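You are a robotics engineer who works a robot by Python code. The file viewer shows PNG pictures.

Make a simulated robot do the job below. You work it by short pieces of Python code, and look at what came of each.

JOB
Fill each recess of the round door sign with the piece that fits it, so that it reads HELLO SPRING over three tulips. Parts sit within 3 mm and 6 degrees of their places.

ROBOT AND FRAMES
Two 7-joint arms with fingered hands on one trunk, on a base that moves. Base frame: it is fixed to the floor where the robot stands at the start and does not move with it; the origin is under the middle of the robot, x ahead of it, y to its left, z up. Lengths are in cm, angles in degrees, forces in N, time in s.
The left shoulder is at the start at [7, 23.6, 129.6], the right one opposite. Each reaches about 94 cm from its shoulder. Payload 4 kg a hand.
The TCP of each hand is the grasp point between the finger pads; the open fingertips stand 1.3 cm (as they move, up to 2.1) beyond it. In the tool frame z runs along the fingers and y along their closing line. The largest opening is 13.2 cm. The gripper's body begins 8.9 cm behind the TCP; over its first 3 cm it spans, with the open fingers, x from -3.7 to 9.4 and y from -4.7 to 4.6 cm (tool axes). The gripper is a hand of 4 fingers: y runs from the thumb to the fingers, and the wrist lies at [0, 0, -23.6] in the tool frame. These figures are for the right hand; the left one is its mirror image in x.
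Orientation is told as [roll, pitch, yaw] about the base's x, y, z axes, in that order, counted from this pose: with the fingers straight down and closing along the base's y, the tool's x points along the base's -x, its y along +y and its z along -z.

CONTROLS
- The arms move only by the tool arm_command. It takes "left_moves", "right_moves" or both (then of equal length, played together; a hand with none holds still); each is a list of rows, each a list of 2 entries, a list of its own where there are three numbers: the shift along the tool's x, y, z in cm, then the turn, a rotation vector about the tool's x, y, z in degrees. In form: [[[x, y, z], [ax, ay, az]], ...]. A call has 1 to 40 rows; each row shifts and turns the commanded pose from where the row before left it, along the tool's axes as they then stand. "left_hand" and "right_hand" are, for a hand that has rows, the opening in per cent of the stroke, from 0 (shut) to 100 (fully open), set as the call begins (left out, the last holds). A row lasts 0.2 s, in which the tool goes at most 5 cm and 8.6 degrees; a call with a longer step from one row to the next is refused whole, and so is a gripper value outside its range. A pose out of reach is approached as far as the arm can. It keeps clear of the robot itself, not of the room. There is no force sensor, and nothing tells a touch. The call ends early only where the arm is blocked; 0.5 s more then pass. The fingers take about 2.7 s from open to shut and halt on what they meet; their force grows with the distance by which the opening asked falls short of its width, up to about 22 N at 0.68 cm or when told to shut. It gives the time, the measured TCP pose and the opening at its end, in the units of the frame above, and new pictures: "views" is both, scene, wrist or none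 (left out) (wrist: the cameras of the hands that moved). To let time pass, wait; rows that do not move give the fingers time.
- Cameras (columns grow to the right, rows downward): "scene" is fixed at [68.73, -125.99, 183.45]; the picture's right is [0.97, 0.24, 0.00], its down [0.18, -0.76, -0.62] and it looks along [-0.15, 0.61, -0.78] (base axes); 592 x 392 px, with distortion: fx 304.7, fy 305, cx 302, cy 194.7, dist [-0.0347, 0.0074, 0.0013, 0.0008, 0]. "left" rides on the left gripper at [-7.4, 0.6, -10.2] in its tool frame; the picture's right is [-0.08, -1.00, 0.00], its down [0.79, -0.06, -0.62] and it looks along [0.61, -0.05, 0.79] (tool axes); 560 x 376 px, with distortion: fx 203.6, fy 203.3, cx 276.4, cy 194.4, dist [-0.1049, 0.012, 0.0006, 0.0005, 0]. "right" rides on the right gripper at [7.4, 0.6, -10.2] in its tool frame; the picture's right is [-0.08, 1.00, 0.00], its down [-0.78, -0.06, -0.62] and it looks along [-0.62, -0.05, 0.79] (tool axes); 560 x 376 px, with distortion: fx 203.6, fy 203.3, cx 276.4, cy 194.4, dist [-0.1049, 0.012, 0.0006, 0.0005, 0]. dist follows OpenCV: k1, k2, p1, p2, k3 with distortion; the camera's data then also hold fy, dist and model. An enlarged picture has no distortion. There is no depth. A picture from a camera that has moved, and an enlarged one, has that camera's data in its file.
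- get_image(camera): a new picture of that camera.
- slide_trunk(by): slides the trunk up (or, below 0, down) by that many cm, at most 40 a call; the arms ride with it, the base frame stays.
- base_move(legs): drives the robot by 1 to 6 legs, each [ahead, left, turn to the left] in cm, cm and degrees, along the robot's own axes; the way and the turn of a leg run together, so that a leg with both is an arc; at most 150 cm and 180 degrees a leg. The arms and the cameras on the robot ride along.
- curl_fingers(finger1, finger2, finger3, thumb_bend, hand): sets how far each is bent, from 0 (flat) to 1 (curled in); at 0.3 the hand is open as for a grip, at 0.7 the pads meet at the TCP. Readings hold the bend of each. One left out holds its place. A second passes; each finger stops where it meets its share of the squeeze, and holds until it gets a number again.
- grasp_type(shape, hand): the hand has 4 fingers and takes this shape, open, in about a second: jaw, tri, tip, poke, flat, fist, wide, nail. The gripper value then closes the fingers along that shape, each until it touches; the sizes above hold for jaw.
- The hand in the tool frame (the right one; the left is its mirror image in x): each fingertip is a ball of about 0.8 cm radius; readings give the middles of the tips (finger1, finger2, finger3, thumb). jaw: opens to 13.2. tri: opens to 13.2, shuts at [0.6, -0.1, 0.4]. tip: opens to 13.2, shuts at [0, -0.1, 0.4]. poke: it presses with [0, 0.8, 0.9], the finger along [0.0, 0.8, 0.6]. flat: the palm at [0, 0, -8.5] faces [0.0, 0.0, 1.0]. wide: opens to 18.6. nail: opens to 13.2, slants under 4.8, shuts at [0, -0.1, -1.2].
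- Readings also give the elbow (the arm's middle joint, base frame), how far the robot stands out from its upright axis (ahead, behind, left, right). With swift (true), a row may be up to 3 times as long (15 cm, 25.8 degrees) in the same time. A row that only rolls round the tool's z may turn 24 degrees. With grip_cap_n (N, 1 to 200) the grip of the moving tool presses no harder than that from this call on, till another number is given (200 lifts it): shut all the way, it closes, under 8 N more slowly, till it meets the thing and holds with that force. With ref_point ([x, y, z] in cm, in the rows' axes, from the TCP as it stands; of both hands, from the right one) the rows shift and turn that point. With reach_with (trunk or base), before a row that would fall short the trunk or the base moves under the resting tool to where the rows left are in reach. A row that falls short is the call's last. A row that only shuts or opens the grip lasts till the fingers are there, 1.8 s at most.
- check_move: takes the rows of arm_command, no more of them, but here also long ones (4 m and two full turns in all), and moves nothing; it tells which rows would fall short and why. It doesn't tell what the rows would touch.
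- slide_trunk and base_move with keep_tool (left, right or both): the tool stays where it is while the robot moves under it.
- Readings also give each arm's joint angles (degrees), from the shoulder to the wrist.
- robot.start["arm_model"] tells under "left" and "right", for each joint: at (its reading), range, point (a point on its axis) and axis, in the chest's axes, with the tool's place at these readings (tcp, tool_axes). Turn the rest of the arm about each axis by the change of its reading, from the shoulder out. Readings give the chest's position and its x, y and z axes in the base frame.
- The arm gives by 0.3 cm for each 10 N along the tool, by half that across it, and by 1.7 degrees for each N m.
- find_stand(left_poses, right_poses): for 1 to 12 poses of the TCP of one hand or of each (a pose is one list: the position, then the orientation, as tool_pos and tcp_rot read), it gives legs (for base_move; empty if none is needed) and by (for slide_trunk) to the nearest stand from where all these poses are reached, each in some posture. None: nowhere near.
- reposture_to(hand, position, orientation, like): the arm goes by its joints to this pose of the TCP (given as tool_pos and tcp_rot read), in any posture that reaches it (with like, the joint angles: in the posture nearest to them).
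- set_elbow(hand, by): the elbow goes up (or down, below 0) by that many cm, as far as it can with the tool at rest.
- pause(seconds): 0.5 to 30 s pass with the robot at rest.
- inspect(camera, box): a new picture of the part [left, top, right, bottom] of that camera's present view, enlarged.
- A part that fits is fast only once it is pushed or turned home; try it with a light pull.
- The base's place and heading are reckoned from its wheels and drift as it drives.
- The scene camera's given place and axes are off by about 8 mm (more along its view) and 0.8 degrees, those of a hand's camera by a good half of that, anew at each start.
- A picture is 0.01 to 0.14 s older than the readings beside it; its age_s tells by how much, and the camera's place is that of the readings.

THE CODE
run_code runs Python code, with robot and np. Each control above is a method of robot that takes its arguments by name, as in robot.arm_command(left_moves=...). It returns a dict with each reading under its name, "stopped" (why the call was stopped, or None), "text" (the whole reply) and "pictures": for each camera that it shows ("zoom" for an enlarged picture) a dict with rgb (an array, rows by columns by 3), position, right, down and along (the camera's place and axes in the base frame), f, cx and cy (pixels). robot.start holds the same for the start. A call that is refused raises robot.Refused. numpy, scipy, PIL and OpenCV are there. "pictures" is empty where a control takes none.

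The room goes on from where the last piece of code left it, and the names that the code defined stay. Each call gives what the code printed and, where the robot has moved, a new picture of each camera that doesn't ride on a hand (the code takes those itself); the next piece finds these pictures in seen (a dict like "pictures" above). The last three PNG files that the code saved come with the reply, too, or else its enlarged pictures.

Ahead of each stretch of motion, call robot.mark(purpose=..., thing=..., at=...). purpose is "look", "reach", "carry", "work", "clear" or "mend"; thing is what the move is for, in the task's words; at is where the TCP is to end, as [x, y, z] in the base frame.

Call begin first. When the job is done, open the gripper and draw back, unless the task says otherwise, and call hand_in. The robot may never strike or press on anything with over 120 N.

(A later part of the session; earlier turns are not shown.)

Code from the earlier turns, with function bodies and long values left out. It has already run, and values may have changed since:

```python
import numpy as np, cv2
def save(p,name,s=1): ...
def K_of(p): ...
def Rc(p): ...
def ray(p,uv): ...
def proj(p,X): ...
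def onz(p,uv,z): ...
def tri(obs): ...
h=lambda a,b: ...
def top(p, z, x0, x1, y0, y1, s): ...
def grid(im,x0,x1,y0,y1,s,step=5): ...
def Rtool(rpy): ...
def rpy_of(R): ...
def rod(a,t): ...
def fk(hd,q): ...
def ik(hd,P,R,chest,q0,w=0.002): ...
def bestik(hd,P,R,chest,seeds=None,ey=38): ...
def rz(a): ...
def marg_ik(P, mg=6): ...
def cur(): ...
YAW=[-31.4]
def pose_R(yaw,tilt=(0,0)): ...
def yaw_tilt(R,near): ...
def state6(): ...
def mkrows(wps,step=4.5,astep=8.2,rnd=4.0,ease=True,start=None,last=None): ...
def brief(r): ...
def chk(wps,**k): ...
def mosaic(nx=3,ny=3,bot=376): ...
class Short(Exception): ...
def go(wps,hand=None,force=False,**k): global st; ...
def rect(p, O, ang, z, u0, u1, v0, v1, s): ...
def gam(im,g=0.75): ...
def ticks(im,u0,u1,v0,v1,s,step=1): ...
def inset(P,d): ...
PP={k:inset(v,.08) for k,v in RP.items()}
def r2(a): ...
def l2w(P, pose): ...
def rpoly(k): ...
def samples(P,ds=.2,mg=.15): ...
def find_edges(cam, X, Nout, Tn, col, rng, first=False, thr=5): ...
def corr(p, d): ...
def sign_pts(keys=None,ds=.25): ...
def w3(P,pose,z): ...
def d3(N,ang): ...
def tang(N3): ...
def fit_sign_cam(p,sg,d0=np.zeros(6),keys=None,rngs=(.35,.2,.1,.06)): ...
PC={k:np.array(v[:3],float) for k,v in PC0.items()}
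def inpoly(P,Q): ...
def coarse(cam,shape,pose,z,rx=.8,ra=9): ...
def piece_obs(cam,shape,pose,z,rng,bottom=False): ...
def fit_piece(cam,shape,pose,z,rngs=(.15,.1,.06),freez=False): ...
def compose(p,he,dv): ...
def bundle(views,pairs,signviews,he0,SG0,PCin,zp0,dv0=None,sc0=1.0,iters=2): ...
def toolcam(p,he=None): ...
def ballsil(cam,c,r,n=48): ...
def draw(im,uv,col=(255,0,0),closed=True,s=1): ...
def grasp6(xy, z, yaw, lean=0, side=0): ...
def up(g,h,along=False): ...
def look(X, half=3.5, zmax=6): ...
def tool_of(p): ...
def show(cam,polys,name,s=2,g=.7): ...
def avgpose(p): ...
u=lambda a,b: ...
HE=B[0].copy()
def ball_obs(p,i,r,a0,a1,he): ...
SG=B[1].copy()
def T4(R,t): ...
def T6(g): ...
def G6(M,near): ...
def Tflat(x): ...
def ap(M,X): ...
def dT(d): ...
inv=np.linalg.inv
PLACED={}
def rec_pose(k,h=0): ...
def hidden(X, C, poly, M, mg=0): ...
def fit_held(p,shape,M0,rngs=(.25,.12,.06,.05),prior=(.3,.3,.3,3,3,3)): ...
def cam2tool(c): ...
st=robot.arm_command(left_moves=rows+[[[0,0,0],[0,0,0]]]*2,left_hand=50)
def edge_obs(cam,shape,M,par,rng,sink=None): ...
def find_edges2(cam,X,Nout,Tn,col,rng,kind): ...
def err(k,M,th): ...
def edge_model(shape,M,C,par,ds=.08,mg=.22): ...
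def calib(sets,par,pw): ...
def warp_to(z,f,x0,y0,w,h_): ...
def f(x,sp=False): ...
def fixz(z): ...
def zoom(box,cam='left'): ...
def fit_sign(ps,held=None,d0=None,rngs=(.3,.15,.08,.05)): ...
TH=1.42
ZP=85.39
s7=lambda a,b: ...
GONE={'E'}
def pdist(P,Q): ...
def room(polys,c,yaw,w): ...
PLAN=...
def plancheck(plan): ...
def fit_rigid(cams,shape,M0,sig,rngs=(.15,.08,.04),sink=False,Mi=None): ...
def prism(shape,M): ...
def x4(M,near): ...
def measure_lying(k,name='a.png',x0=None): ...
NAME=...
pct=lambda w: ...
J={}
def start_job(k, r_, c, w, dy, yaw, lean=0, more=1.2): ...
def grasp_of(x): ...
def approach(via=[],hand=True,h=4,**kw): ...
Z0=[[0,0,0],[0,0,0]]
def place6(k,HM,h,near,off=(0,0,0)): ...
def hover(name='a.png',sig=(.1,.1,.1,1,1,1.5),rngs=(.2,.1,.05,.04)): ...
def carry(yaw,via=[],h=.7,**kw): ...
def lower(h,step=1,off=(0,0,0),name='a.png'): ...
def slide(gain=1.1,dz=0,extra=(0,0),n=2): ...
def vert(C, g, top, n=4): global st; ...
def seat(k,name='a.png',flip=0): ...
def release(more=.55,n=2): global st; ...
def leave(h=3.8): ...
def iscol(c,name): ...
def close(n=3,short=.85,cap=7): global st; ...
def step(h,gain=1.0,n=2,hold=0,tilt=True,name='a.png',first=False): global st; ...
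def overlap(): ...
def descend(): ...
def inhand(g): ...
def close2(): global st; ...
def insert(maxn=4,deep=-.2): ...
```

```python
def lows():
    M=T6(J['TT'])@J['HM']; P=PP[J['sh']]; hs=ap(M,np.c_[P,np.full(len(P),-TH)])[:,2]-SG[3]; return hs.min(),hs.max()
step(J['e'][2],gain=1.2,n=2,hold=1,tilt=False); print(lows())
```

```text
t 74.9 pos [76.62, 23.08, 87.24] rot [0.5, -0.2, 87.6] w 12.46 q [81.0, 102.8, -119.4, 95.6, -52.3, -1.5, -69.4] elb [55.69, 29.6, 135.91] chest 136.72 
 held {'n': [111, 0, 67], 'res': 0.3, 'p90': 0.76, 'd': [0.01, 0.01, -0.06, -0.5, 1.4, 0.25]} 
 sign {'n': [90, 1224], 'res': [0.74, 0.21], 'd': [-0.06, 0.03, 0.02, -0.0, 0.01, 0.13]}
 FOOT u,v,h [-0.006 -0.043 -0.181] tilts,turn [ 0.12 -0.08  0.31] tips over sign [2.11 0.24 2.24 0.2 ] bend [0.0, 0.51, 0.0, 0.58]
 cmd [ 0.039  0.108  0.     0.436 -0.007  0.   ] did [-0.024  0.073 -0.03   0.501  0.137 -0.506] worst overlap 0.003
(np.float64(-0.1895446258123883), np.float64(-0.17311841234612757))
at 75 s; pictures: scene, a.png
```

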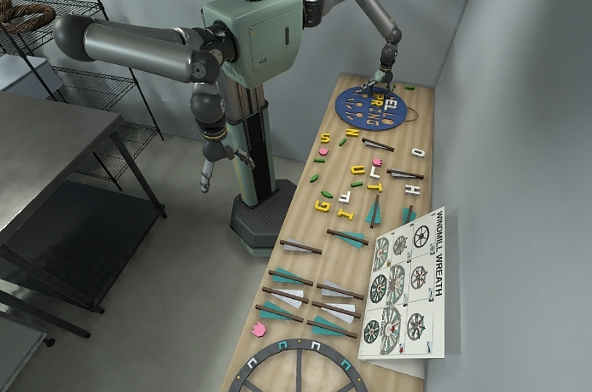

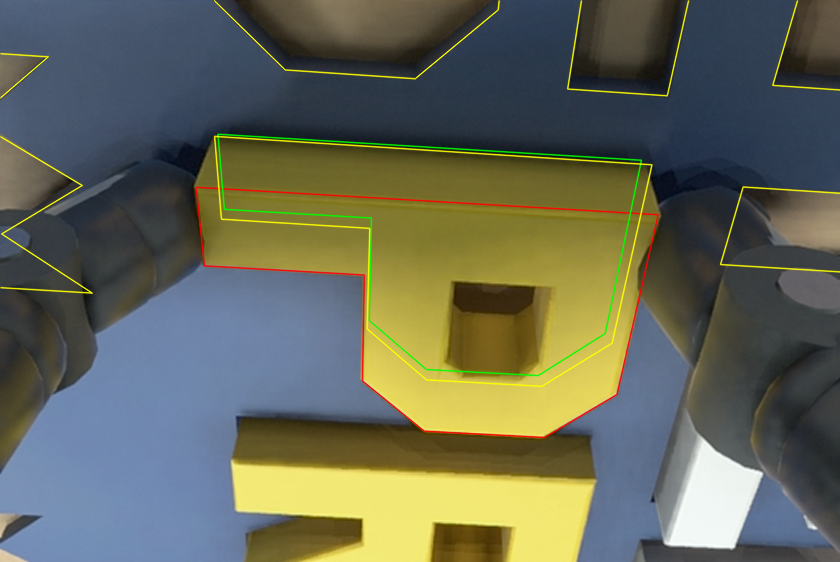

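```python
def release2(mf=.3,mt=.3):
    global st
    robot.mark(purpose='clear',thing=NAME[J['k']],at=(state6()[:3]+[0,0,3.5]).tolist())
    ft=np.array(st['left_fingertips']); yc=(ft[1,1]-.8+ft[3,1]+.97)/2
    yf=yc+J['w']/2+.8+mf; yt=yc-J['w']/2-.97-mt
    bf=np.interp(-yf,[-7.41,-4.59,-.8],[.3,.47,.7]); bt=np.interp(yt,[-7.58,-4.87,-1.0],[.3,.47,.7])
    print('tips',ft[[1,3]].tolist(),'->',round(yf,2),round(yt,2))
    st=robot.curl_fingers(finger2=float(bf),thumb_bend=float(bt),hand='left'); brief(st); print(np.array(st['left_fingertips'])[[1,3]].tolist())
    e,hs=seat(J['r'])
    if hs.max()<-.28: PLACED[J['r']]=True; print('SEATED')
    else: print('NOT SEATED')
release2()
# reach to the H and room to the back wall
start_job(*PLAN[3],91); g=grasp_of(np.r_[PC['H'],ZP]); print(g); chk([leave(),up(g,4),g],rnd=2);
```

```text
tips [[0.01, 3.72, 0.67], [-0.08, -3.49, 0.49]] -> 4.19 -3.96
t 76.1 pos [76.67, 23.09, 87.24] rot [0.5, -0.1, 87.6] w 13.06 q [81.0, 102.8, -119.4, 95.6, -52.3, -1.4, -69.4] elb [55.57, 29.27, 135.78] chest 136.72 
[[-0.03, 4.28, 0.52], [0.0, -4.01, 0.4]]
 seat P [-0.005 -0.009 -0.442] [-0.15 -0.85  0.41] foot heights -0.48 -0.41 {'n': [120, 0, 67], 'res': 0.27, 'p90': 0.55, 'd': [-0.03, -0.01, -0.24, -0.15, -0.85, 0.41]} {'n': [90, 1311], 'res': [0.7, 0.2], 'd': [-0.07, 0.02, 0.01, -0.0, -0.02, 0.1]}
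SEATED
[ 95.49783856 -37.16854809  85.77        91.07309429   0.          -0.        ]
17 left hand would fall short: row 17 (row 17: joint 3 at its end (1 is at the shoulder); short by 1.6 cm and 0.0 degrees; another posture of the arm reaches the last pose; with reach_with the robot looks for a place from which the rows are in reach)
left fingertips at the last pose, as now bent (base frame): [[85.1, -35.2, 87.0], [91.1, -37.4, 85.3], [85.2, -39.8, 87.1], [99.4, -37.2, 85.4]]
at 76 s; pictures: scene, a.png
```

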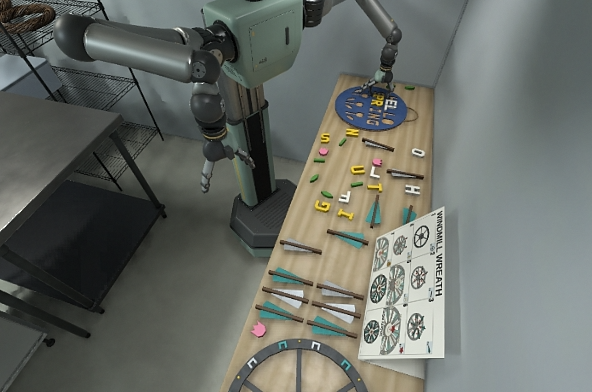

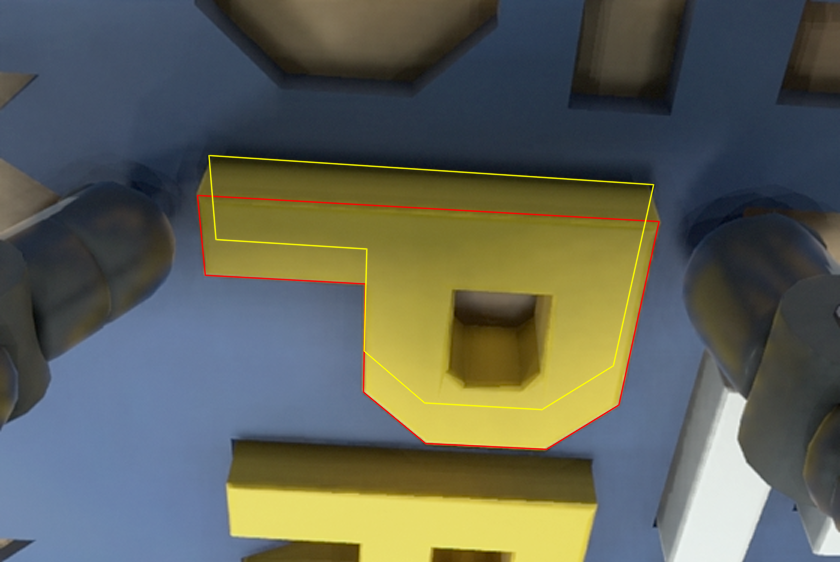

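```python
def trunk(by,keep=None):
    global st
    st=robot.slide_trunk(by=by) if keep is None else robot.slide_trunk(by=by,keep_tool=keep); brief(st)
J['side']=-.6; g=grasp_of(np.r_[PC['H'],ZP]); robot.mark(purpose='reach',thing='letter H',at=g[:3].tolist())
go([leave(),up(g,9.5)],hand=pct(5.79+1.1),rnd=2); print(st['left_shape'],st['left_bend'])
trunk(-5.5)
J['x'],J['T'],J['i']=measure_lying('H'); print((grasp_of(J['x'])-J['T']).round(2))
p=mosaic(2,2); cam=corr(p,HE); save(p,'b.png',.8)
chk([grasp_of(J['x'])],start=J['T'],step=2);
```

```text
t 80.0 pos [95.7, -37.4, 95.11] rot [0.8, 0.1, 91.0] w 6.86 q [85.2, 1.9, -129.5, 19.6, -69.3, 35.6, -31.7] elb [71.03, -21.65, 132.09] chest 136.73 
tip [0.03, 0.49, 0.01, 0.49]
t 81.3 pos [95.62, -37.42, 89.88] rot [0.8, 0.1, 90.9] w 6.86 q [85.3, 2.0, -129.7, 19.8, -69.1, 35.6, -31.4] elb [71.1, -21.73, 126.87] chest 131.49 
piece H [ 95.64 -38.49   1.05  85.34] {'n': [183, 47, 114], 'res': 0.26, 'p90': 1.55, 'd': [0.0, -0.02, -0.05, 0.01, -0.03, 0.07]} tool [ 95.7  -37.32  89.82  90.98  -0.09   0.75]
[-0.11  0.09 -4.09  0.07  0.08 -0.15]
4 every row is in reach
left fingertips at the last pose, as now bent (base frame): [[85.3, -34.9, 86.8], [91.2, -37.1, 85.2], [85.2, -39.5, 87.0], [99.8, -37.0, 85.2]]
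at 81 s; pictures: scene, a.png, b.png
```

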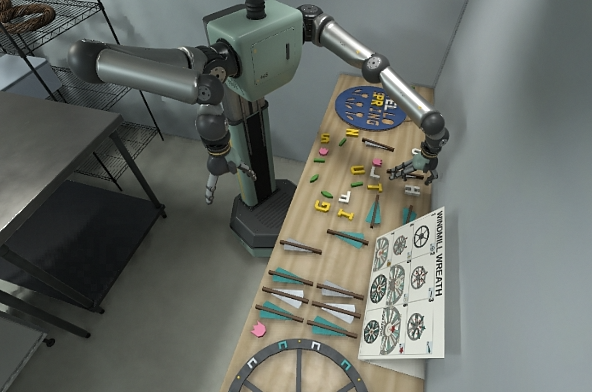

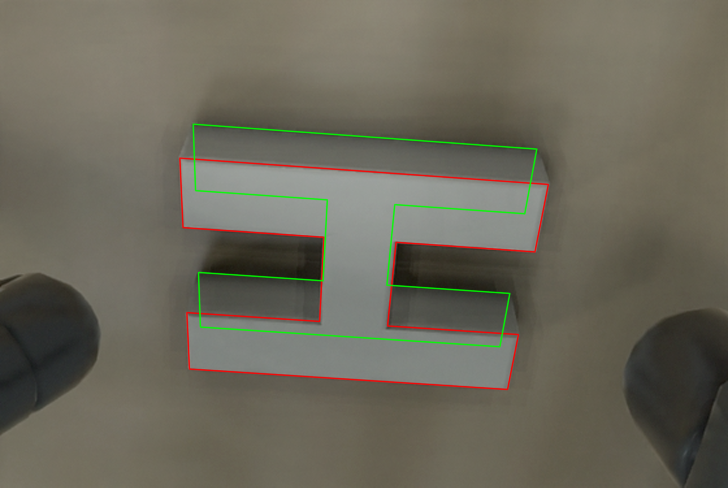

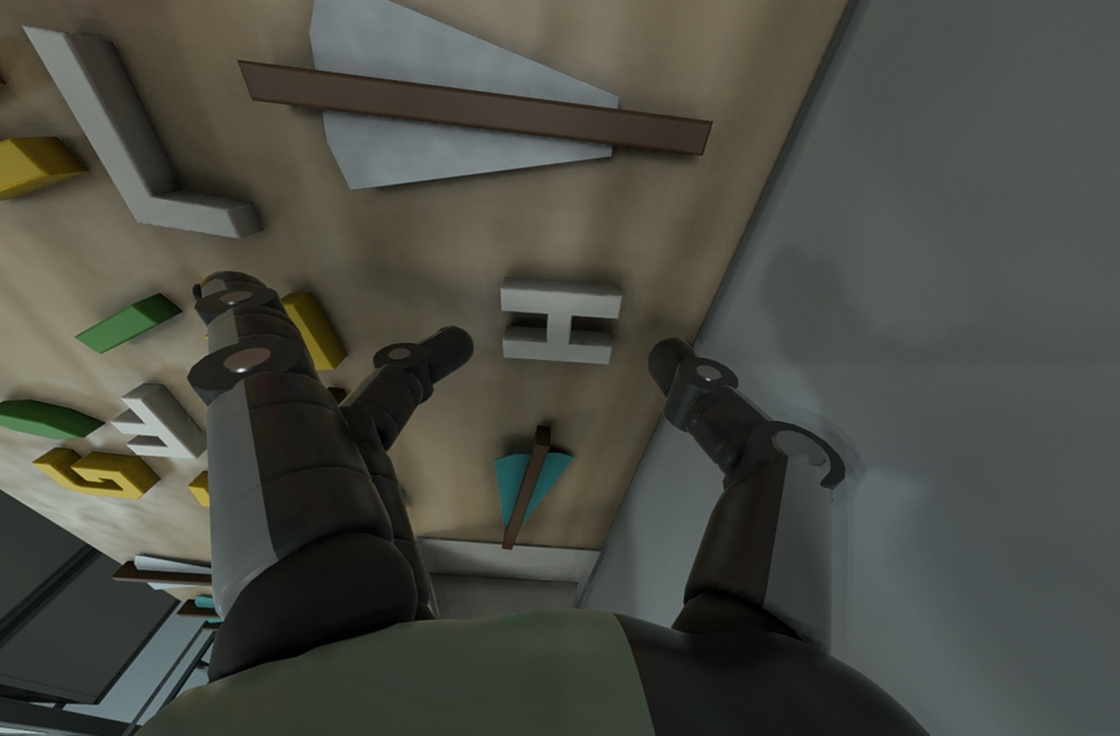

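```python
descend()
```

```text
t 83.2 pos [95.5, -36.96, 85.58] rot [0.8, 0.1, 90.9] w 6.86 q [81.3, 1.0, -135.6, 18.3, -62.0, 39.3, -26.6] elb [70.09, -21.92, 123.91] chest 131.49 
piece H [ 95.59 -38.42   0.99  85.38] {'n': [183, 0, 115], 'res': 0.19, 'p90': 0.65, 'd': [-0.02, 0.0, -0.01, -0.04, -0.13, 0.02]} tool [ 95.45 -36.89  85.58  90.96  -0.13   0.77]
left to go [ 0.09 -0.28  0.18  0.03  0.12 -0.17]
at 83 s; pictures: scene, b.png
```

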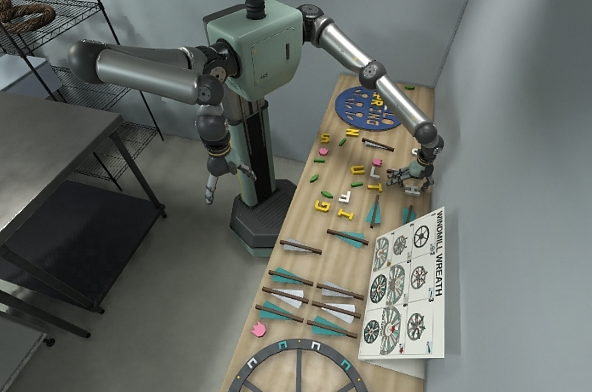

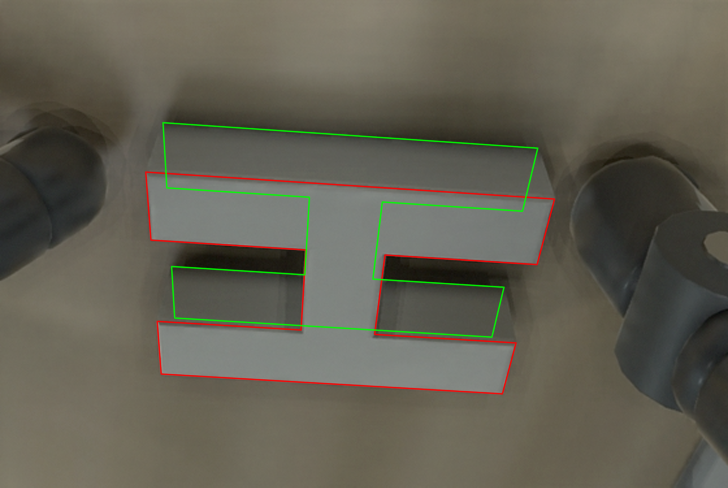

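```python
def settle(tol_side=.2,tol_z=.09):
    d=grasp_of(J['x'])-J['T']; dl=pose_R(J['T'][3],J['T'][4:]).T@d[:3]
    if abs(dl[0])>tol_side or abs(d[2])>tol_z or abs(dl[1])>.35:
        go([J['T']+d*.85],start=J['T']); J['x'],J['T'],J['i']=measure_lying(J['k'],'b.png',J['x']); print('left to go',(grasp_of(J['x'])-J['T']).round(2))
settle(); close2(); carry(87,h=1.1);
```

```text
t 83.9 pos [95.52, -37.21, 85.93] rot [0.5, 0.0, 90.9] w 6.86 q [81.5, 0.4, -137.2, 18.2, -61.4, 40.4, -25.5] elb [70.02, -22.29, 124.01] chest 131.49 
piece H [ 95.63 -38.44   1.14  85.46] {'n': [183, 48, 115], 'res': 0.59, 'p90': 1.3, 'd': [-0.07, 0.04, 0.07, -0.0, -0.26, 0.42]} tool [ 95.54 -37.15  85.92  90.99   0.07   0.48]
left to go [ 0.04 -0.04 -0.08  0.15 -0.08  0.12]
t 85.1 pos [95.54, -37.17, 85.93] rot [0.5, 0.0, 90.9] w 11.66 q [81.5, 0.4, -137.2, 18.2, -61.4, 40.3, -25.5] elb [70.02, -22.29, 124.01] chest 131.49 
in hand {'n': [179, 60, 115], 'res': 0.29, 'p90': 1.26, 'd': [0.09, -0.31, -0.07, -0.05, -1.02, 0.84]} ball middles over foot [1.31 1.4 ] gap 5.44 [0.08, 0.52, 0.0, 0.57]
t 89.8 pos [84.09, 25.36, 88.37] rot [0.7, -1.4, 86.6] w 11.83 q [92.0, 98.9, -113.7, 82.7, -69.1, 1.2, -77.7] elb [57.82, 28.49, 129.97] chest 131.27 
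 held {'n': [165, 12, 52], 'res': 0.13, 'p90': 0.43, 'd': [-0.08, 0.02, -0.0, 0.34, 2.54, 0.06]} 
 sign {'n': [37, 712], 'res': [1.2, 0.15], 'd': [-0.15, 0.0, 0.0, -0.16, 0.1, -0.05]}
 FOOT u,v,h [-0.212  0.053  0.815] tilts,turn [0.3  2.62 0.17] tips over sign [2.84 1.33 3.35 1.25] bend [0.07, 0.52, 0.0, 0.57]
at 90 s; pictures: scene, b.png, a.png
```

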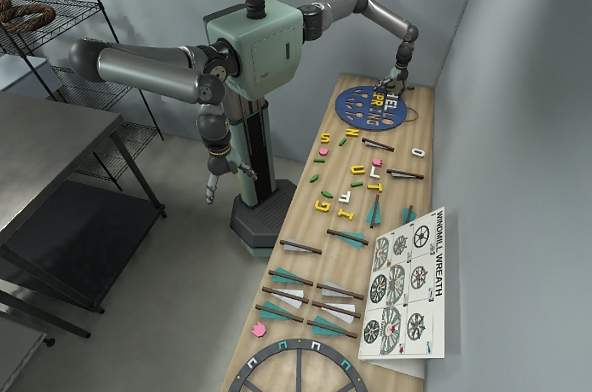

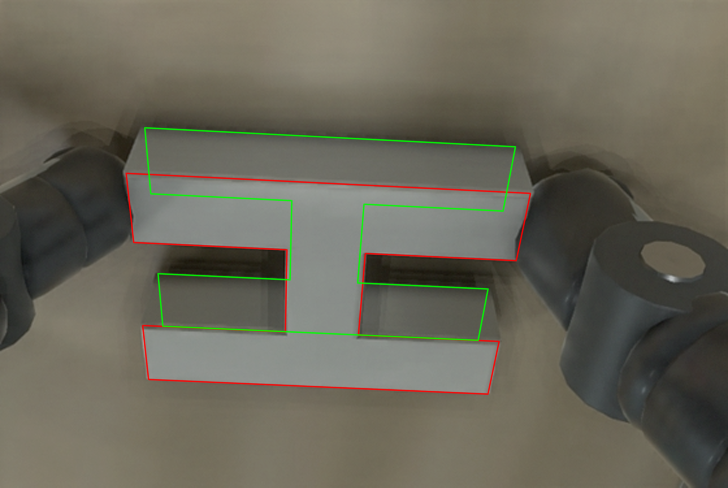

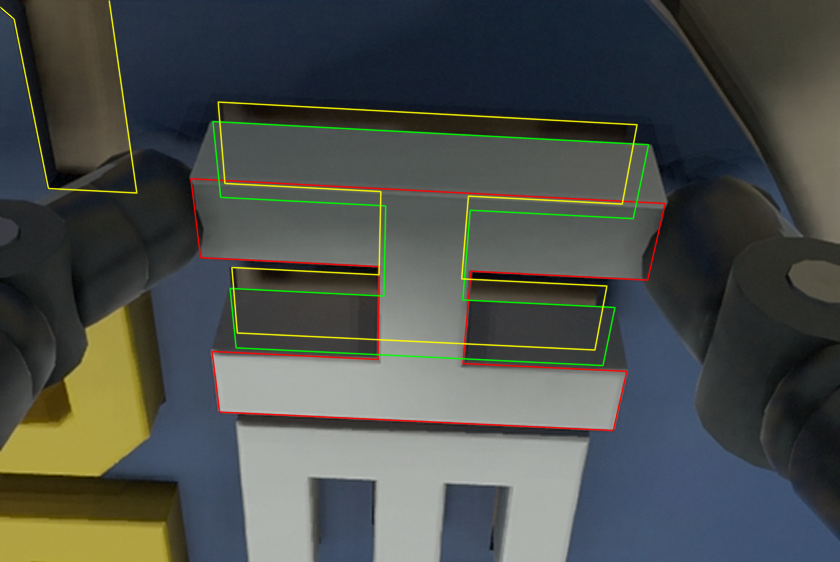

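```python
def insert(maxn=5,deep=-.2):
    e=J['e']; slid=0; down=False
    if e[2]>.4: e=step(.2,gain=.85,first=True,hold=1)
    for i in range(maxn):
        lo,hi=lows()
        if hi<-.07: print('IN',round(lo,2),round(hi,2)); return True
        far=max(abs(e[0]),abs(e[1]))
        if down:
            if overlap()<-.012: print('AT RIM, CENTRED'); return True
            if slid>=2 or far>.2: print('ON RIM'); return False
            e=step(e[2],gain=1.15,n=2,hold=1,tilt=False); slid+=1
        elif far>.14 or abs(e[5])>.9 or np.hypot(e[3],e[4])>1.5: e=step(.15,gain=.8,n=1,hold=1,tilt=np.hypot(e[3],e[4])>1.2)
        else: e=step(deep,gain=.85,n=1,hold=1,tilt=False,first=True); down=True
    return lows()[1]<-.07
ok=insert()
```

```text
t 90.8 pos [83.92, 25.14, 87.71] rot [0.7, 1.3, 86.0] w 11.83 q [91.4, 98.7, -114.7, 81.1, -67.3, 4.7, -79.4] elb [58.38, 27.9, 130.01] chest 131.27 
 held {'n': [173, 34, 67], 'res': 0.11, 'p90': 0.43, 'd': [-0.0, 0.0, 0.0, -0.05, 0.1, -0.06]} 
 sign {'n': [33, 790], 'res': [0.32, 0.17], 'd': [-0.09, -0.18, 0.05, -0.15, -0.02, 0.18]}
 FOOT u,v,h [ 0.097 -0.084  0.267] tilts,turn [ 0.    0.16 -0.47] tips over sign [2.17 0.73 2.89 0.63] bend [0.07, 0.52, 0.0, 0.57]
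 cmd [-0.038 -0.104 -0.674 -0.188 -2.607  0.414] did [-0.128 -0.226 -0.608 -0.595 -2.544  0.376] worst overlap 0.071
t 91.7 pos [84.02, 25.17, 87.27] rot [0.8, 1.5, 86.6] w 11.83 q [91.0, 98.2, -115.3, 80.7, -66.4, 5.2, -78.8] elb [58.37, 28.16, 130.06] chest 131.27 
 held {'n': [173, 0, 67], 'res': 0.11, 'p90': 0.45, 'd': [0.0, 0.0, -0.01, -0.03, -0.09, -0.02]} 
 sign {'n': [33, 732], 'res': [0.9, 0.19], 'd': [-0.18, -0.12, 0.0, -0.16, -0.04, 0.16]}
 FOOT u,v,h [ 0.071 -0.041 -0.131] tilts,turn [-0.09  0.07 -0.01] tips over sign [1.79 0.34 2.5  0.23] bend [0.07, 0.52, 0.0, 0.57]
 cmd [ 0.064  0.082 -0.467  0.472 -0.006 -0.011] did [ 0.036  0.029 -0.392  0.474  0.001  0.044] worst overlap 0.022
IN -0.14 -0.12
at 92 s; pictures: scene, a.png
```

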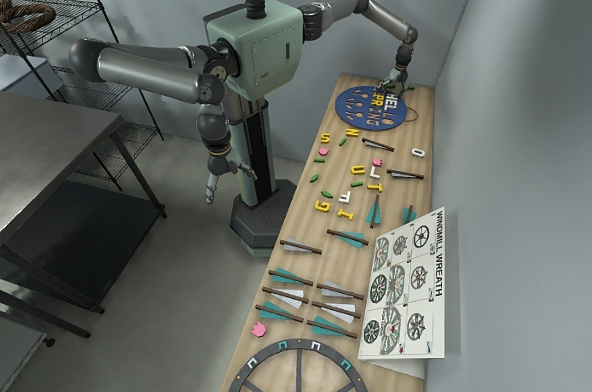

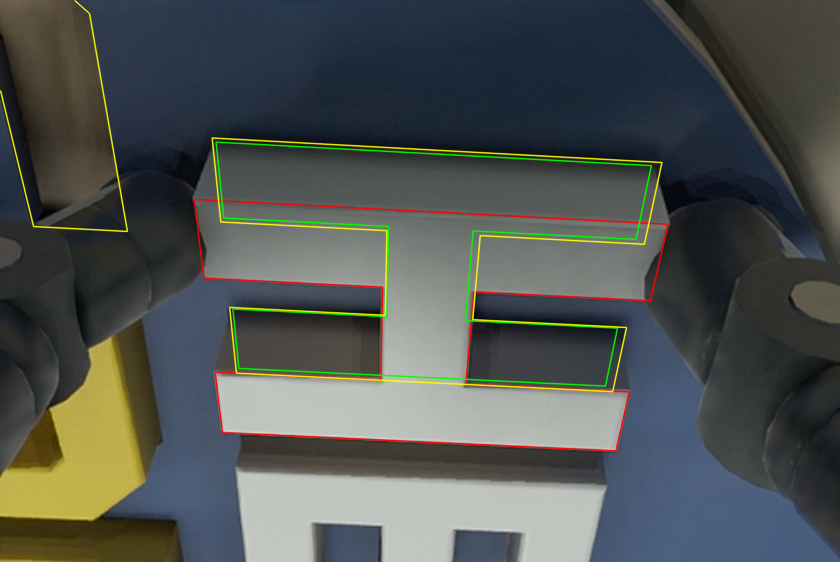

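```python
release2(); assert 'H' in PLACED
start_job(*PLAN[9],168,lean=9,more=1.4); J['side']=-1
approach([leave(),np.r_[88,8,91,135,0,0]],rnd=3); descend()
```

```text
tips [[-0.01, 3.76, 0.7], [0.02, -3.42, 0.55]] -> 4.25 -3.91
t 92.9 pos [84.01, 25.17, 87.27] rot [0.8, 1.5, 86.6] w 12.63 q [91.0, 98.2, -115.3, 80.7, -66.4, 5.2, -78.8] elb [58.37, 28.16, 130.06] chest 131.27 
[[-0.04, 4.35, 0.46], [-0.05, -3.94, 0.43]]
 seat H [-0.023 -0.027 -0.477] [-0.06 -0.64 -0.11] foot heights -0.5 -0.45 {'n': [183, 0, 47], 'res': 0.1, 'p90': 0.39, 'd': [-0.04, -0.03, -0.04, -0.06, -0.64, -0.11]} {'n': [26, 836], 'res': [0.33, 0.16], 'd': [-0.18, -0.15, 0.01, -0.18, -0.04, 0.11]}
SEATED
t 95.9 pos [97.13, -15.04, 89.9] rot [0.9, 8.7, 168.0] w 5.42 q [90.3, 53.2, -110.0, 79.5, -63.6, -2.1, 46.3] elb [75.46, 7.22, 130.41] chest 131.19 
piece O [ 97.93 -15.3  -12.57  85.37] {'n': [131, 32, 43], 'res': 0.45, 'p90': 0.76, 'd': [0.02, -0.01, -0.02, -0.09, 0.01, 0.14]} tool [ 97.15 -14.99  89.8  167.97  -2.7   -8.37]
move [ 0.71 -0.32 -4.05 -0.54 -0.24 -0.2 ] bend [0.01, 0.54, 0.0, 0.54]
t 97.6 pos [97.8, -15.21, 85.73] rot [1.0, 9.4, 167.5] w 5.42 q [85.3, 50.9, -110.3, 74.8, -58.4, -2.5, 43.9] elb [75.6, 6.26, 128.46] chest 131.19 
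piece O [ 97.88 -15.28 -12.34  85.43] {'n': [128, 32, 43], 'res': 0.25, 'p90': 0.71, 'd': [0.03, -0.05, 0.04, -0.03, 0.0, -0.03]} tool [ 97.77 -15.17  85.76 167.41  -3.    -8.9 ]
left to go [ 0.04 -0.11  0.04  0.25  0.1   0.32]
at 98 s; pictures: scene, a.png, b.png
```

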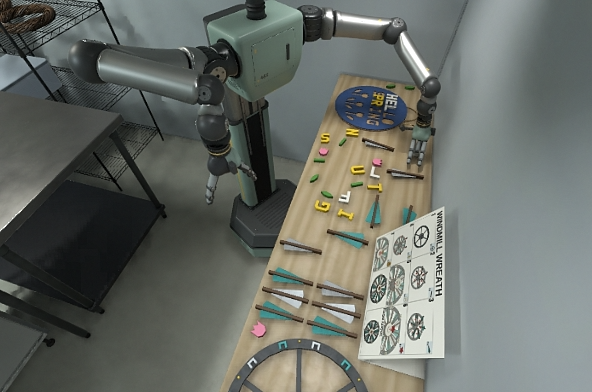

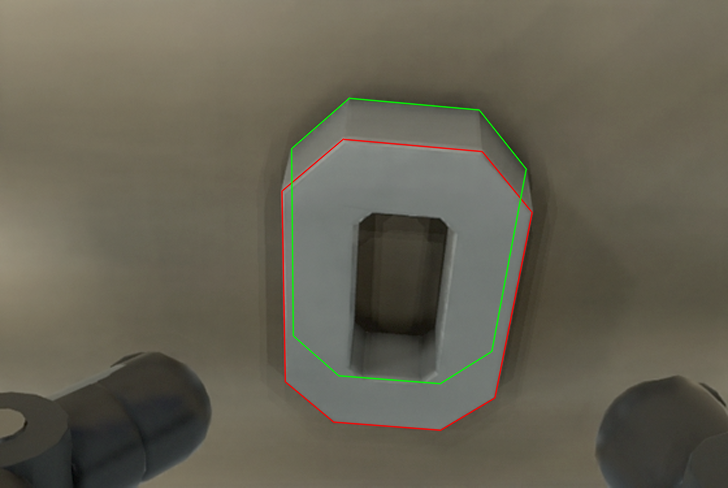

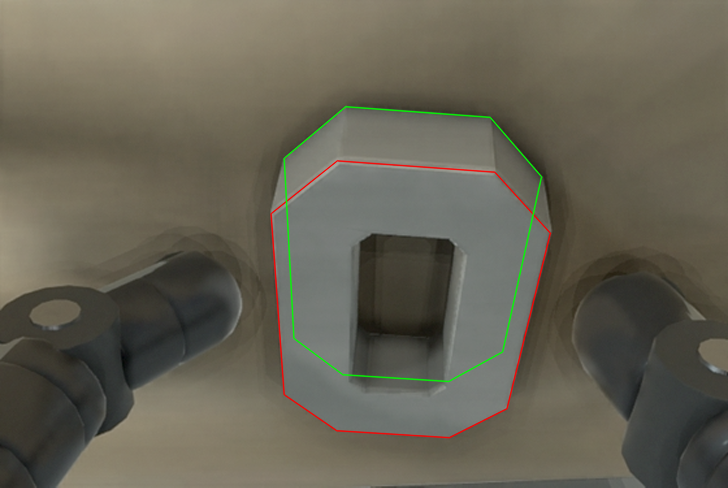

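```python
settle(); close2(); carry(177,h=1.1);
```

```text
t 98.9 pos [97.8, -15.18, 85.74] rot [1.0, 9.4, 167.5] w 11.77 q [85.3, 51.0, -110.3, 74.8, -58.4, -2.5, 43.9] elb [75.6, 6.26, 128.46] chest 131.19 
in hand {'n': [126, 43, 43], 'res': 0.39, 'p90': 1.24, 'd': [0.15, 0.01, -0.02, 0.14, 0.04, 0.03]} ball middles over foot [1.2  1.18] gap 3.93 [0.0, 0.57, 0.0, 0.62]
t 101.1 pos [82.58, 4.02, 88.19] rot [0.8, 9.1, 177.0] w 11.51 q [85.6, 91.4, -109.3, 113.9, -61.0, -15.6, 47.6] elb [61.54, 25.68, 130.25] chest 131.42 
 held {'n': [117, 43, 43], 'res': 0.45, 'p90': 1.7, 'd': [0.22, -0.0, -0.04, -0.01, 0.83, 0.15]} 
 sign {'n': [59, 611], 'res': [0.63, 0.21], 'd': [-0.07, -0.15, 0.09, -0.01, 0.01, -0.11]}
 FOOT u,v,h [ 0.121 -0.053  0.942] tilts,turn [0.04 0.88 0.  ] tips over sign [3.04 1.41 3.77 1.26] bend [0.0, 0.56, 0.0, 0.64]
at 101 s; pictures: scene, b.png, a.png
```

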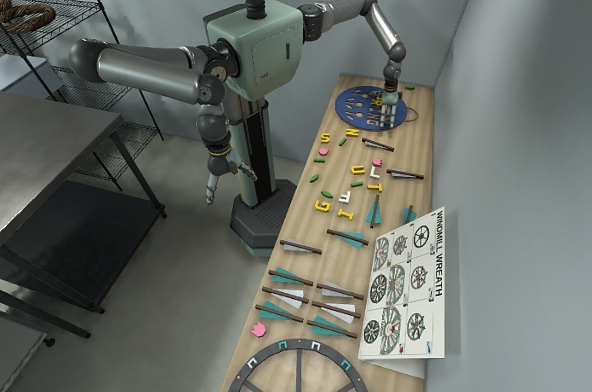

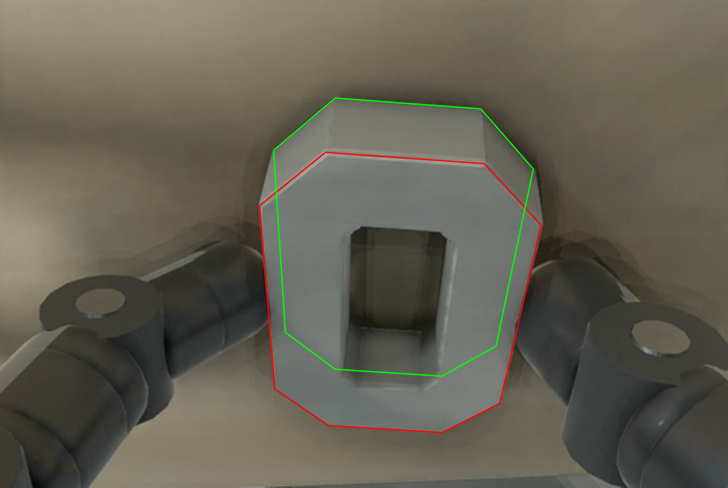

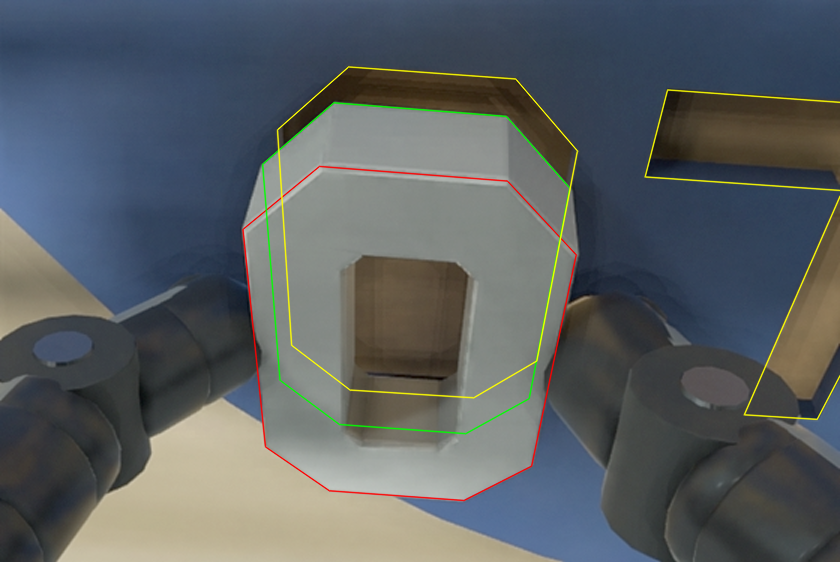

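```python
ok=insert()
```

```text
t 102.1 pos [82.65, 3.91, 87.43] rot [2.1, 9.1, 177.3] w 11.51 q [84.7, 91.4, -109.8, 112.8, -58.6, -14.6, 46.3] elb [61.97, 25.84, 129.91] chest 131.42 
 held {'n': [117, 43, 43], 'res': 0.33, 'p90': 1.18, 'd': [0.0, -0.01, 0.01, 0.11, 0.08, -0.06]} 
 sign {'n': [53, 595], 'res': [0.92, 0.23], 'd': [-0.04, -0.03, -0.0, -0.05, -0.11, -0.1]}
 FOOT u,v,h [0.15  0.006 0.265] tilts,turn [-0.06 -0.13 -0.14] tips over sign [2.55 0.77 3.26 0.52] bend [0.0, 0.56, 0.0, 0.64]
 cmd [ 0.052  0.124 -0.749  0.067 -0.868  0.079] did [ 0.071  0.004 -0.698  0.011 -1.078  0.268] worst overlap 0.104
t 102.6 pos [82.56, 4.18, 87.35] rot [2.1, 9.1, 177.3] w 11.51 q [84.6, 91.6, -109.9, 112.8, -58.4, -14.6, 46.0] elb [61.66, 25.92, 130.15] chest 131.42 
 held {'n': [118, 43, 43], 'res': 0.31, 'p90': 1.25, 'd': [-0.0, 0.0, -0.0, -0.0, 0.0, 0.02]} 
 sign {'n': [53, 607], 'res': [1.02, 0.21], 'd': [0.06, -0.09, -0.06, -0.08, -0.01, -0.03]}
 FOOT u,v,h [-0.043 -0.075  0.17 ] tilts,turn [-0.07 -0.14 -0.05] tips over sign [2.46 0.68 3.17 0.43] bend [0.0, 0.56, 0.0, 0.64]
 cmd [-0.     0.12  -0.115  0.141  0.022 -0.006] did [-0.074  0.195 -0.092  0.068  0.001 -0.001] worst overlap 0.035
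t 103.3 pos [82.75, 4.08, 87.27] rot [2.1, 9.2, 177.3] w 11.5 q [84.2, 91.3, -110.0, 112.3, -57.9, -14.7, 45.9] elb [62.02, 25.86, 130.09] chest 131.38 
 held {'n': [118, 43, 43], 'res': 0.35, 'p90': 1.19, 'd': [0.02, 0.0, 0.0, 0.05, 0.11, 0.09]} 
 sign {'n': [65, 601], 'res': [0.7, 0.24], 'd': [0.03, -0.07, -0.06, -0.04, -0.14, -0.07]}
 FOOT u,v,h [-0.02   0.065  0.026] tilts,turn [ 0.15 -0.03  0.03] tips over sign [2.3  0.53 3.03 0.28] bend [0.0, 0.56, 0.0, 0.64]
 cmd [ 0.062 -0.039 -0.37   0.054  0.008 -0.002] did [ 0.13  -0.01  -0.149 -0.007 -0.005 -0.175] worst overlap 0.016
t 104.2 pos [82.75, 4.07, 87.29] rot [1.9, 9.1, 177.3] w 11.51 q [84.3, 91.2, -110.0, 112.4, -58.1, -14.8, 46.0] elb [62.02, 25.86, 130.09] chest 131.37 
 held {'n': [117, 34, 43], 'res': 0.28, 'p90': 1.13, 'd': [0.0, 0.0, -0.01, -0.04, -0.22, -0.06]} 
 sign {'n': [57, 615], 'res': [0.77, 0.24], 'd': [0.02, -0.07, -0.04, -0.03, -0.12, -0.03]}
 FOOT u,v,h [-0.003  0.067  0.02 ] tilts,turn [ 0.09 -0.1  -0.07] tips over sign [2.29 0.53 3.01 0.29] bend [0.0, 0.56, 0.0, 0.64]
 cmd [-0.075 -0.019  0.    -0.03  -0.005  0.001] did [ 0.003 -0.013  0.008 -0.054  0.145  0.017] worst overlap 0.018
t 105.1 pos [82.75, 4.1, 87.33] rot [1.8, 9.1, 177.6] w 11.54 q [84.2, 91.1, -109.9, 112.6, -58.2, -15.2, 46.6] elb [61.93, 25.77, 130.27] chest 131.37 
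 held {'n': [120, 43, 43], 'res': 0.33, 'p90': 1.22, 'd': [-0.04, 0.0, 0.0, 0.06, -0.07, -0.04]} 
 sign {'n': [75, 607], 'res': [0.66, 0.24], 'd': [0.04, -0.17, -0.09, -0.08, -0.12, -0.11]}
 FOOT u,v,h [0.005 0.073 0.024] tilts,turn [ 0.32 -0.06  0.28] tips over sign [2.26 0.53 3.   0.3 ] bend [0.0, 0.56, 0.0, 0.64]
 cmd [-0.078  0.     0.     0.072  0.011 -0.003] did [-0.007 -0.048  0.002  0.38   0.161 -0.183] worst overlap 0.028
ON RIM
at 105 s; pictures: scene, a.png
```

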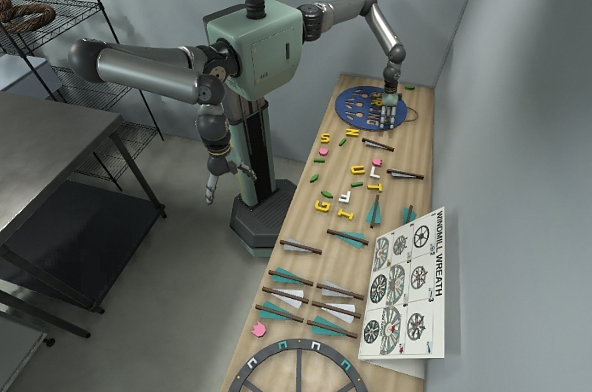

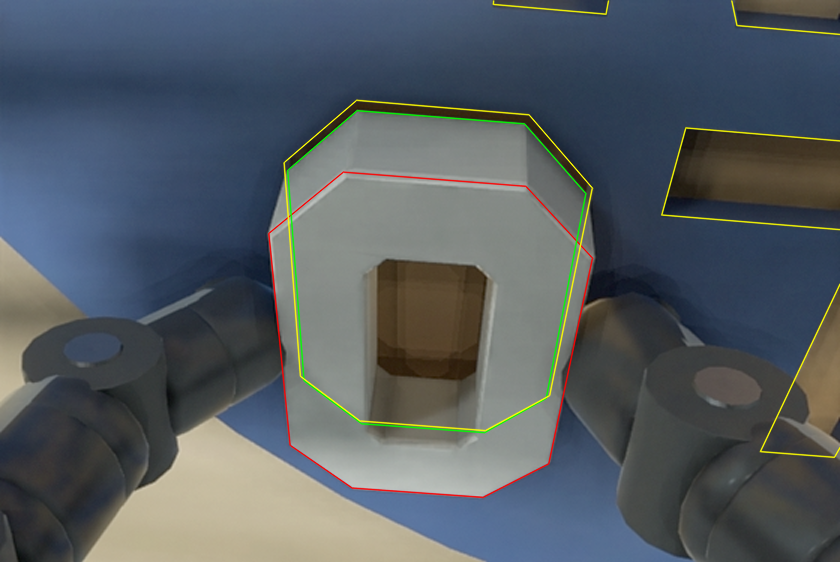

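```python
def nudge(d):
    global st
    t0=J['TT'].copy(); g=t0+np.r_[d,np.zeros(6-len(d))]
    st=robot.arm_command(left_moves=mkrows([g],start=t0,ease=False)[0]+[Z0]); YAW[0]=state6()[3]; brief(st)
    e=hover(); print(' cmd',(g-t0).round(3),'did',(J['TT']-t0).round(3),'worst overlap',round(overlap(),3),np.round(lows(),2)); return e
nudge([.04,0,.2]);
```

```text
t 105.7 pos [82.6, 4.03, 87.21] rot [1.7, 9.1, 177.7] w 11.53 q [84.2, 91.2, -109.9, 112.6, -58.4, -15.0, 46.6] elb [61.62, 25.74, 129.97] chest 131.32 
 held {'n': [120, 43, 43], 'res': 0.32, 'p90': 1.12, 'd': [0.01, -0.0, 0.02, 0.03, 0.33, 0.09]} 
 sign {'n': [66, 600], 'res': [0.72, 0.24], 'd': [0.07, -0.08, -0.03, -0.05, -0.04, -0.04]}
 FOOT u,v,h [-0.071 -0.027  0.016] tilts,turn [0.08 0.26 0.46] tips over sign [2.25 0.5  2.97 0.27] bend [0.0, 0.56, 0.0, 0.64]
 cmd [0.04 0.   0.2  0.   0.   0.  ] did [-0.089  0.08  -0.025  0.095  0.007  0.255] worst overlap 0.036 [0.   0.03]
at 106 s; pictures: scene, a.png
```

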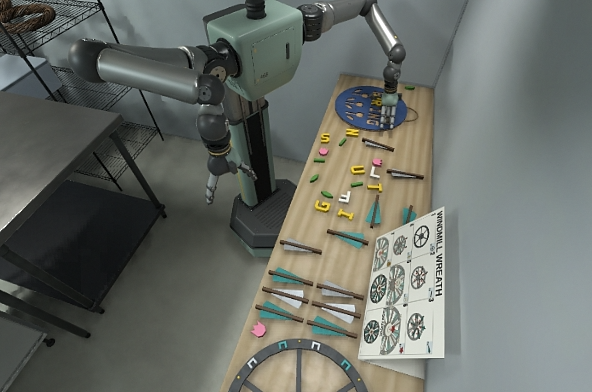

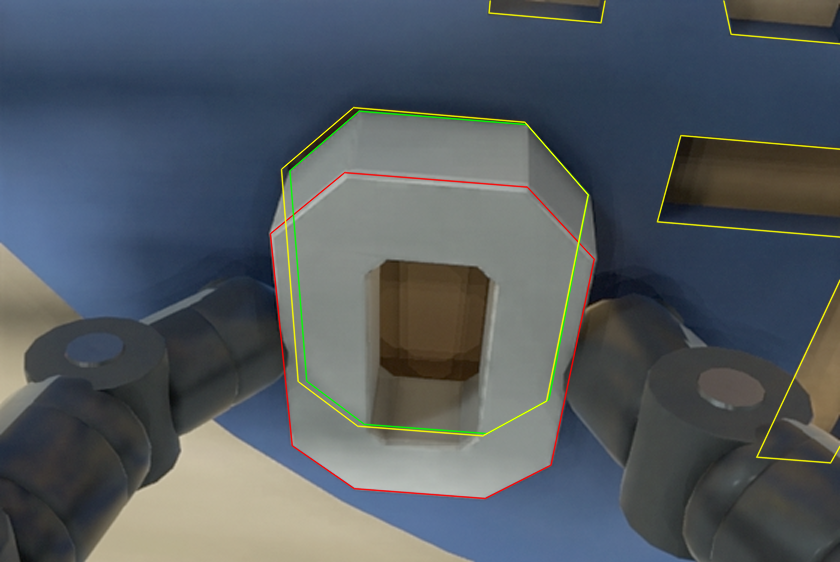

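```python
nudge([.01,-.06,.05,-.4]);
```

```text
t 106.2 pos [82.6, 3.98, 87.23] rot [1.7, 9.0, 177.2] w 11.53 q [84.2, 91.2, -109.8, 112.6, -58.4, -14.8, 46.2] elb [61.62, 25.74, 129.97] chest 131.33 
 held {'n': [120, 43, 43], 'res': 0.33, 'p90': 1.2, 'd': [-0.0, -0.0, 0.0, -0.01, 0.06, 0.0]} 
 sign {'n': [36, 587], 'res': [1.19, 0.22], 'd': [-0.05, -0.0, -0.03, -0.08, -0.06, -0.14]}
 FOOT u,v,h [-0.019 -0.034  0.03 ] tilts,turn [-0.02  0.38 -0.04] tips over sign [2.26 0.51 2.97 0.29] bend [0.0, 0.56, 0.0, 0.64]
 cmd [ 0.01 -0.06  0.05 -0.4   0.    0.  ] did [-0.    -0.056  0.01  -0.5   -0.018  0.114] worst overlap -0.012 [0.02 0.04]
at 106 s; pictures: scene, a.png
```

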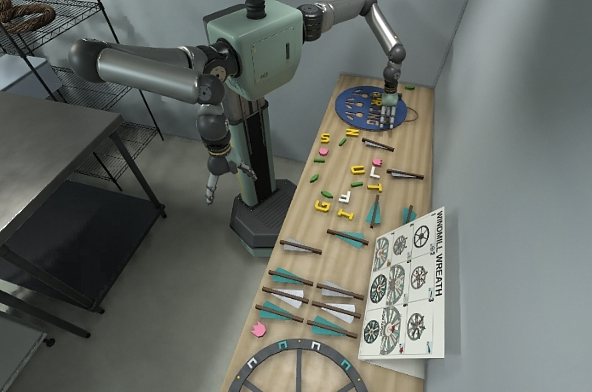

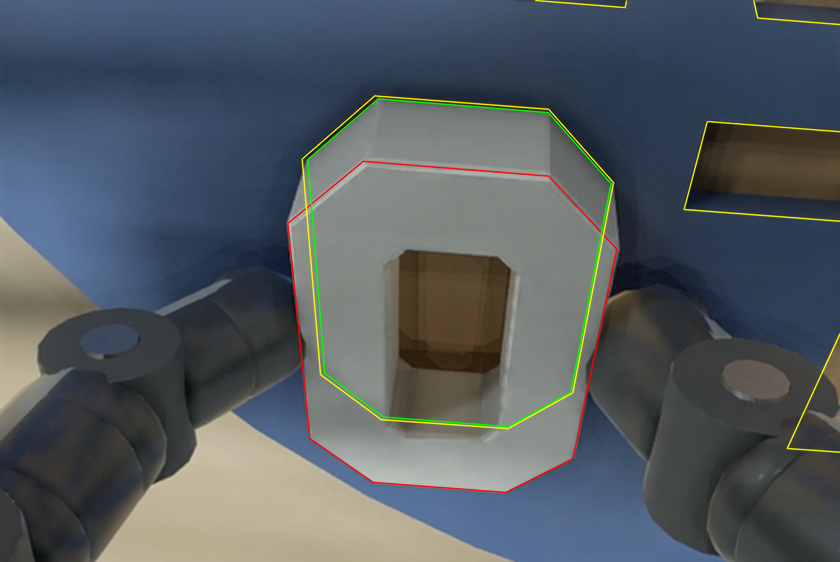

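```python
release2()
```

```text
tips [[-0.06, 3.15, 0.6], [-0.02, -2.33, 0.49]] -> 3.59 -2.77
t 107.5 pos [82.61, 3.98, 87.23] rot [1.7, 9.0, 177.2] w 11.95 q [84.2, 91.2, -109.8, 112.6, -58.4, -14.8, 46.2] elb [61.62, 25.74, 129.97] chest 131.33 
[[0.04, 3.64, 0.64], [-0.04, -2.83, 0.3]]
 seat O [ 0.011  0.029 -0.441] [ 0.04 -0.07  0.66] foot heights -0.44 -0.44 {'n': [131, 0, 43], 'res': 0.33, 'p90': 0.64, 'd': [0.01, 0.03, -0.0, 0.04, -0.07, 0.66]} {'n': [39, 587], 'res': [1.29, 0.2], 'd': [-0.03, -0.01, -0.04, -0.11, -0.11, -0.14]}
SEATED
at 107 s; pictures: scene, a.png
```

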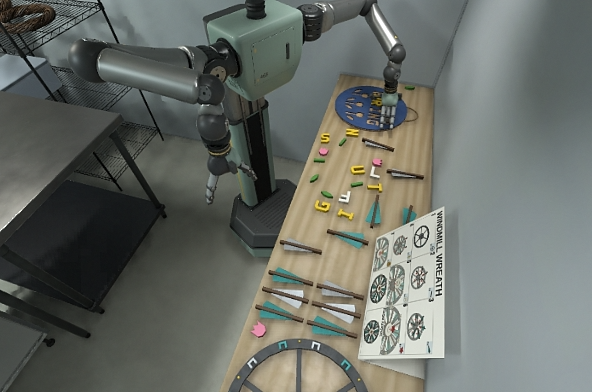

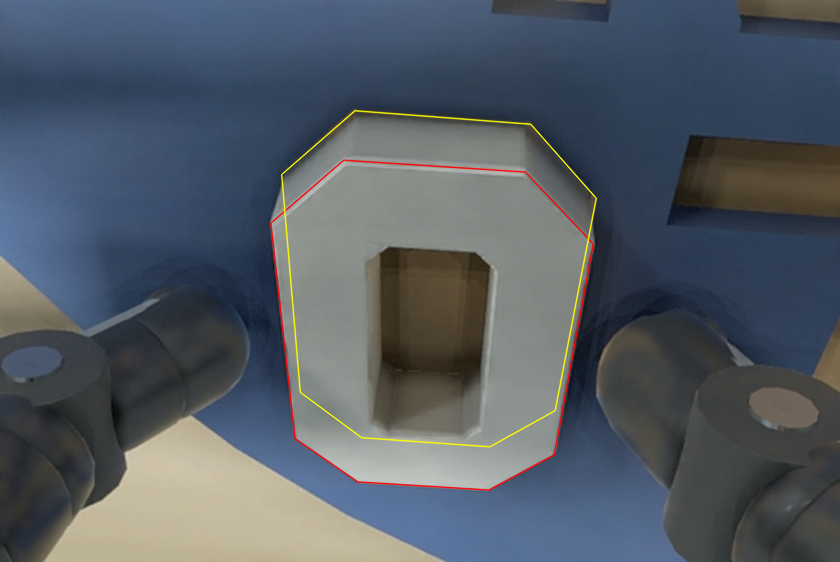

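```python
def room(polys,c,yaw,w):
    a=np.radians(yaw); ty=np.array([-np.sin(a),np.cos(a)]); ex=.6+.2*(1-min(w,6)/6)
    F=c+np.outer(w/2+.8+np.linspace(0,ex,4),ty); T=c-np.outer(w/2+.97+np.linspace(0,ex*.55,4),ty); o=[]
    I_=np.array([c+ty*d+s*2.3*np.array([ty[1],-ty[0]]) for d in(7.8,9,10.3) for s in(-1,1)])
    for Q,r in((F,.82),(T,.98),(I_,.85)):
        d={k:pdist(P,Q).min()-r for k,P in polys.items()}; k=min(d,key=d.get); o.append((k,round(float(d[k]),2)))
    return o
PLAN2=[('N','N',(0,0),3.99,180),('G','G',(1.1,0),5.79,90),('I','I',(.85,0),5.79,-90),('La','L2',(-1.4,.1),1.19,180),('S','S',(-.7,0),5.79,-90)]
plancheck(PLAN2); plancheck([('N','N',(0,0),3.99,180),('G','G',(1.1,0),5.79,-90),('I','I',(.85,0),5.79,90),('La','L2',(-1.4,.1),1.19,0),('S','S',(-.7,0),5.79,90)])
robot.mark(purpose='clear',thing='letter O',at=(state6()[:3]+[0,0,5.5]).tolist()); trunk(5.5)
HG=1.42; start_job(*PLAN2[0],184,more=1.0)
approach()
```

```text
N N yaw 184 177 pick [('Sa', 2.05), ('sign', 0.4), ('Sa', 0.39)] place [('O', 3.53), ('R', 3.66), ('O', 3.58)]
G G yaw 265 87 pick [('I', 1.3), ('Fb', 4.76), ('I', -1.05)] place [('N', 3.57), ('O', 0.88), ('N', 4.45)]
I I yaw -101 -93 pick [('b4', 2.31), ('F', 4.84), ('b4', -3.19)] place [('L1', 0.62), ('N', 1.65), ('L1', 1.09)]
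La L2 yaw 266 177 pick [('b2', 3.07), ('U', 0.09), ('b2', -2.96)] place [('O', 1.28), ('L1', 0.85), ('O', -1.15)]
S S yaw 10 -93 pick [('Sa', 9.57), ('Tb', 1.18), ('sign', 7.65)] place [('H', 0.47), ('P', 3.07), ('H', -0.98)]
N N yaw 184 177 pick [('Sa', 2.05), ('sign', 0.4), ('Sa', 0.39)] place [('O', 3.53), ('R', 3.66), ('O', 3.58)]
G G yaw 85 -93 pick [('Fb', 4.82), ('I', 1.24), ('Fb', 5.45)] place [('O', 1.0), ('N', 3.45), ('O', -1.46)]
I I yaw 79 87 pick [('F', 5.0), ('b4', 2.24), ('Fb', 2.96)] place [('N', 1.73), ('L1', 0.46), ('N', 4.08)]
La L2 yaw 86 -3 pick [('U', 0.11), ('b2', 3.04), ('U', -1.34)] place [('L1', 1.01), ('O', 1.29), ('E', -1.34)]
S S yaw 190 87 pick [('Tb', 1.25), ('Sa', 9.49), ('Tb', -0.61)] place [('P', 3.18), ('H', 0.31), ('P', 4.31)]
t 108.7 pos [82.69, 4.08, 92.6] rot [1.8, 9.0, 177.2] w 11.94 q [93.6, 91.3, -119.2, 112.5, -58.4, -15.0, 46.0] elb [61.6, 25.67, 135.57] chest 136.81 
t 111.0 pos [66.38, -8.79, 90.18] rot [0.1, 0.2, -176.2] w 4.87 q [82.6, 69.5, -118.0, 131.5, -63.8, -24.8, 92.1] elb [70.54, 16.63, 133.61] chest 136.81 
piece N [66.49 -8.58  3.64 85.43] {'n': [227, 93, 18], 'res': 0.38, 'p90': 0.84, 'd': [0.02, -0.05, 0.04, -0.03, -0.04, 0.12]} tool [ 66.44  -8.84  90.21 183.83  -0.08  -0.22]
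move [ 0.05  0.24 -4.34 -0.18  0.08  0.22] bend [0.01, 0.55, 0.02, 0.55]
at 111 s; pictures: scene, a.png
```

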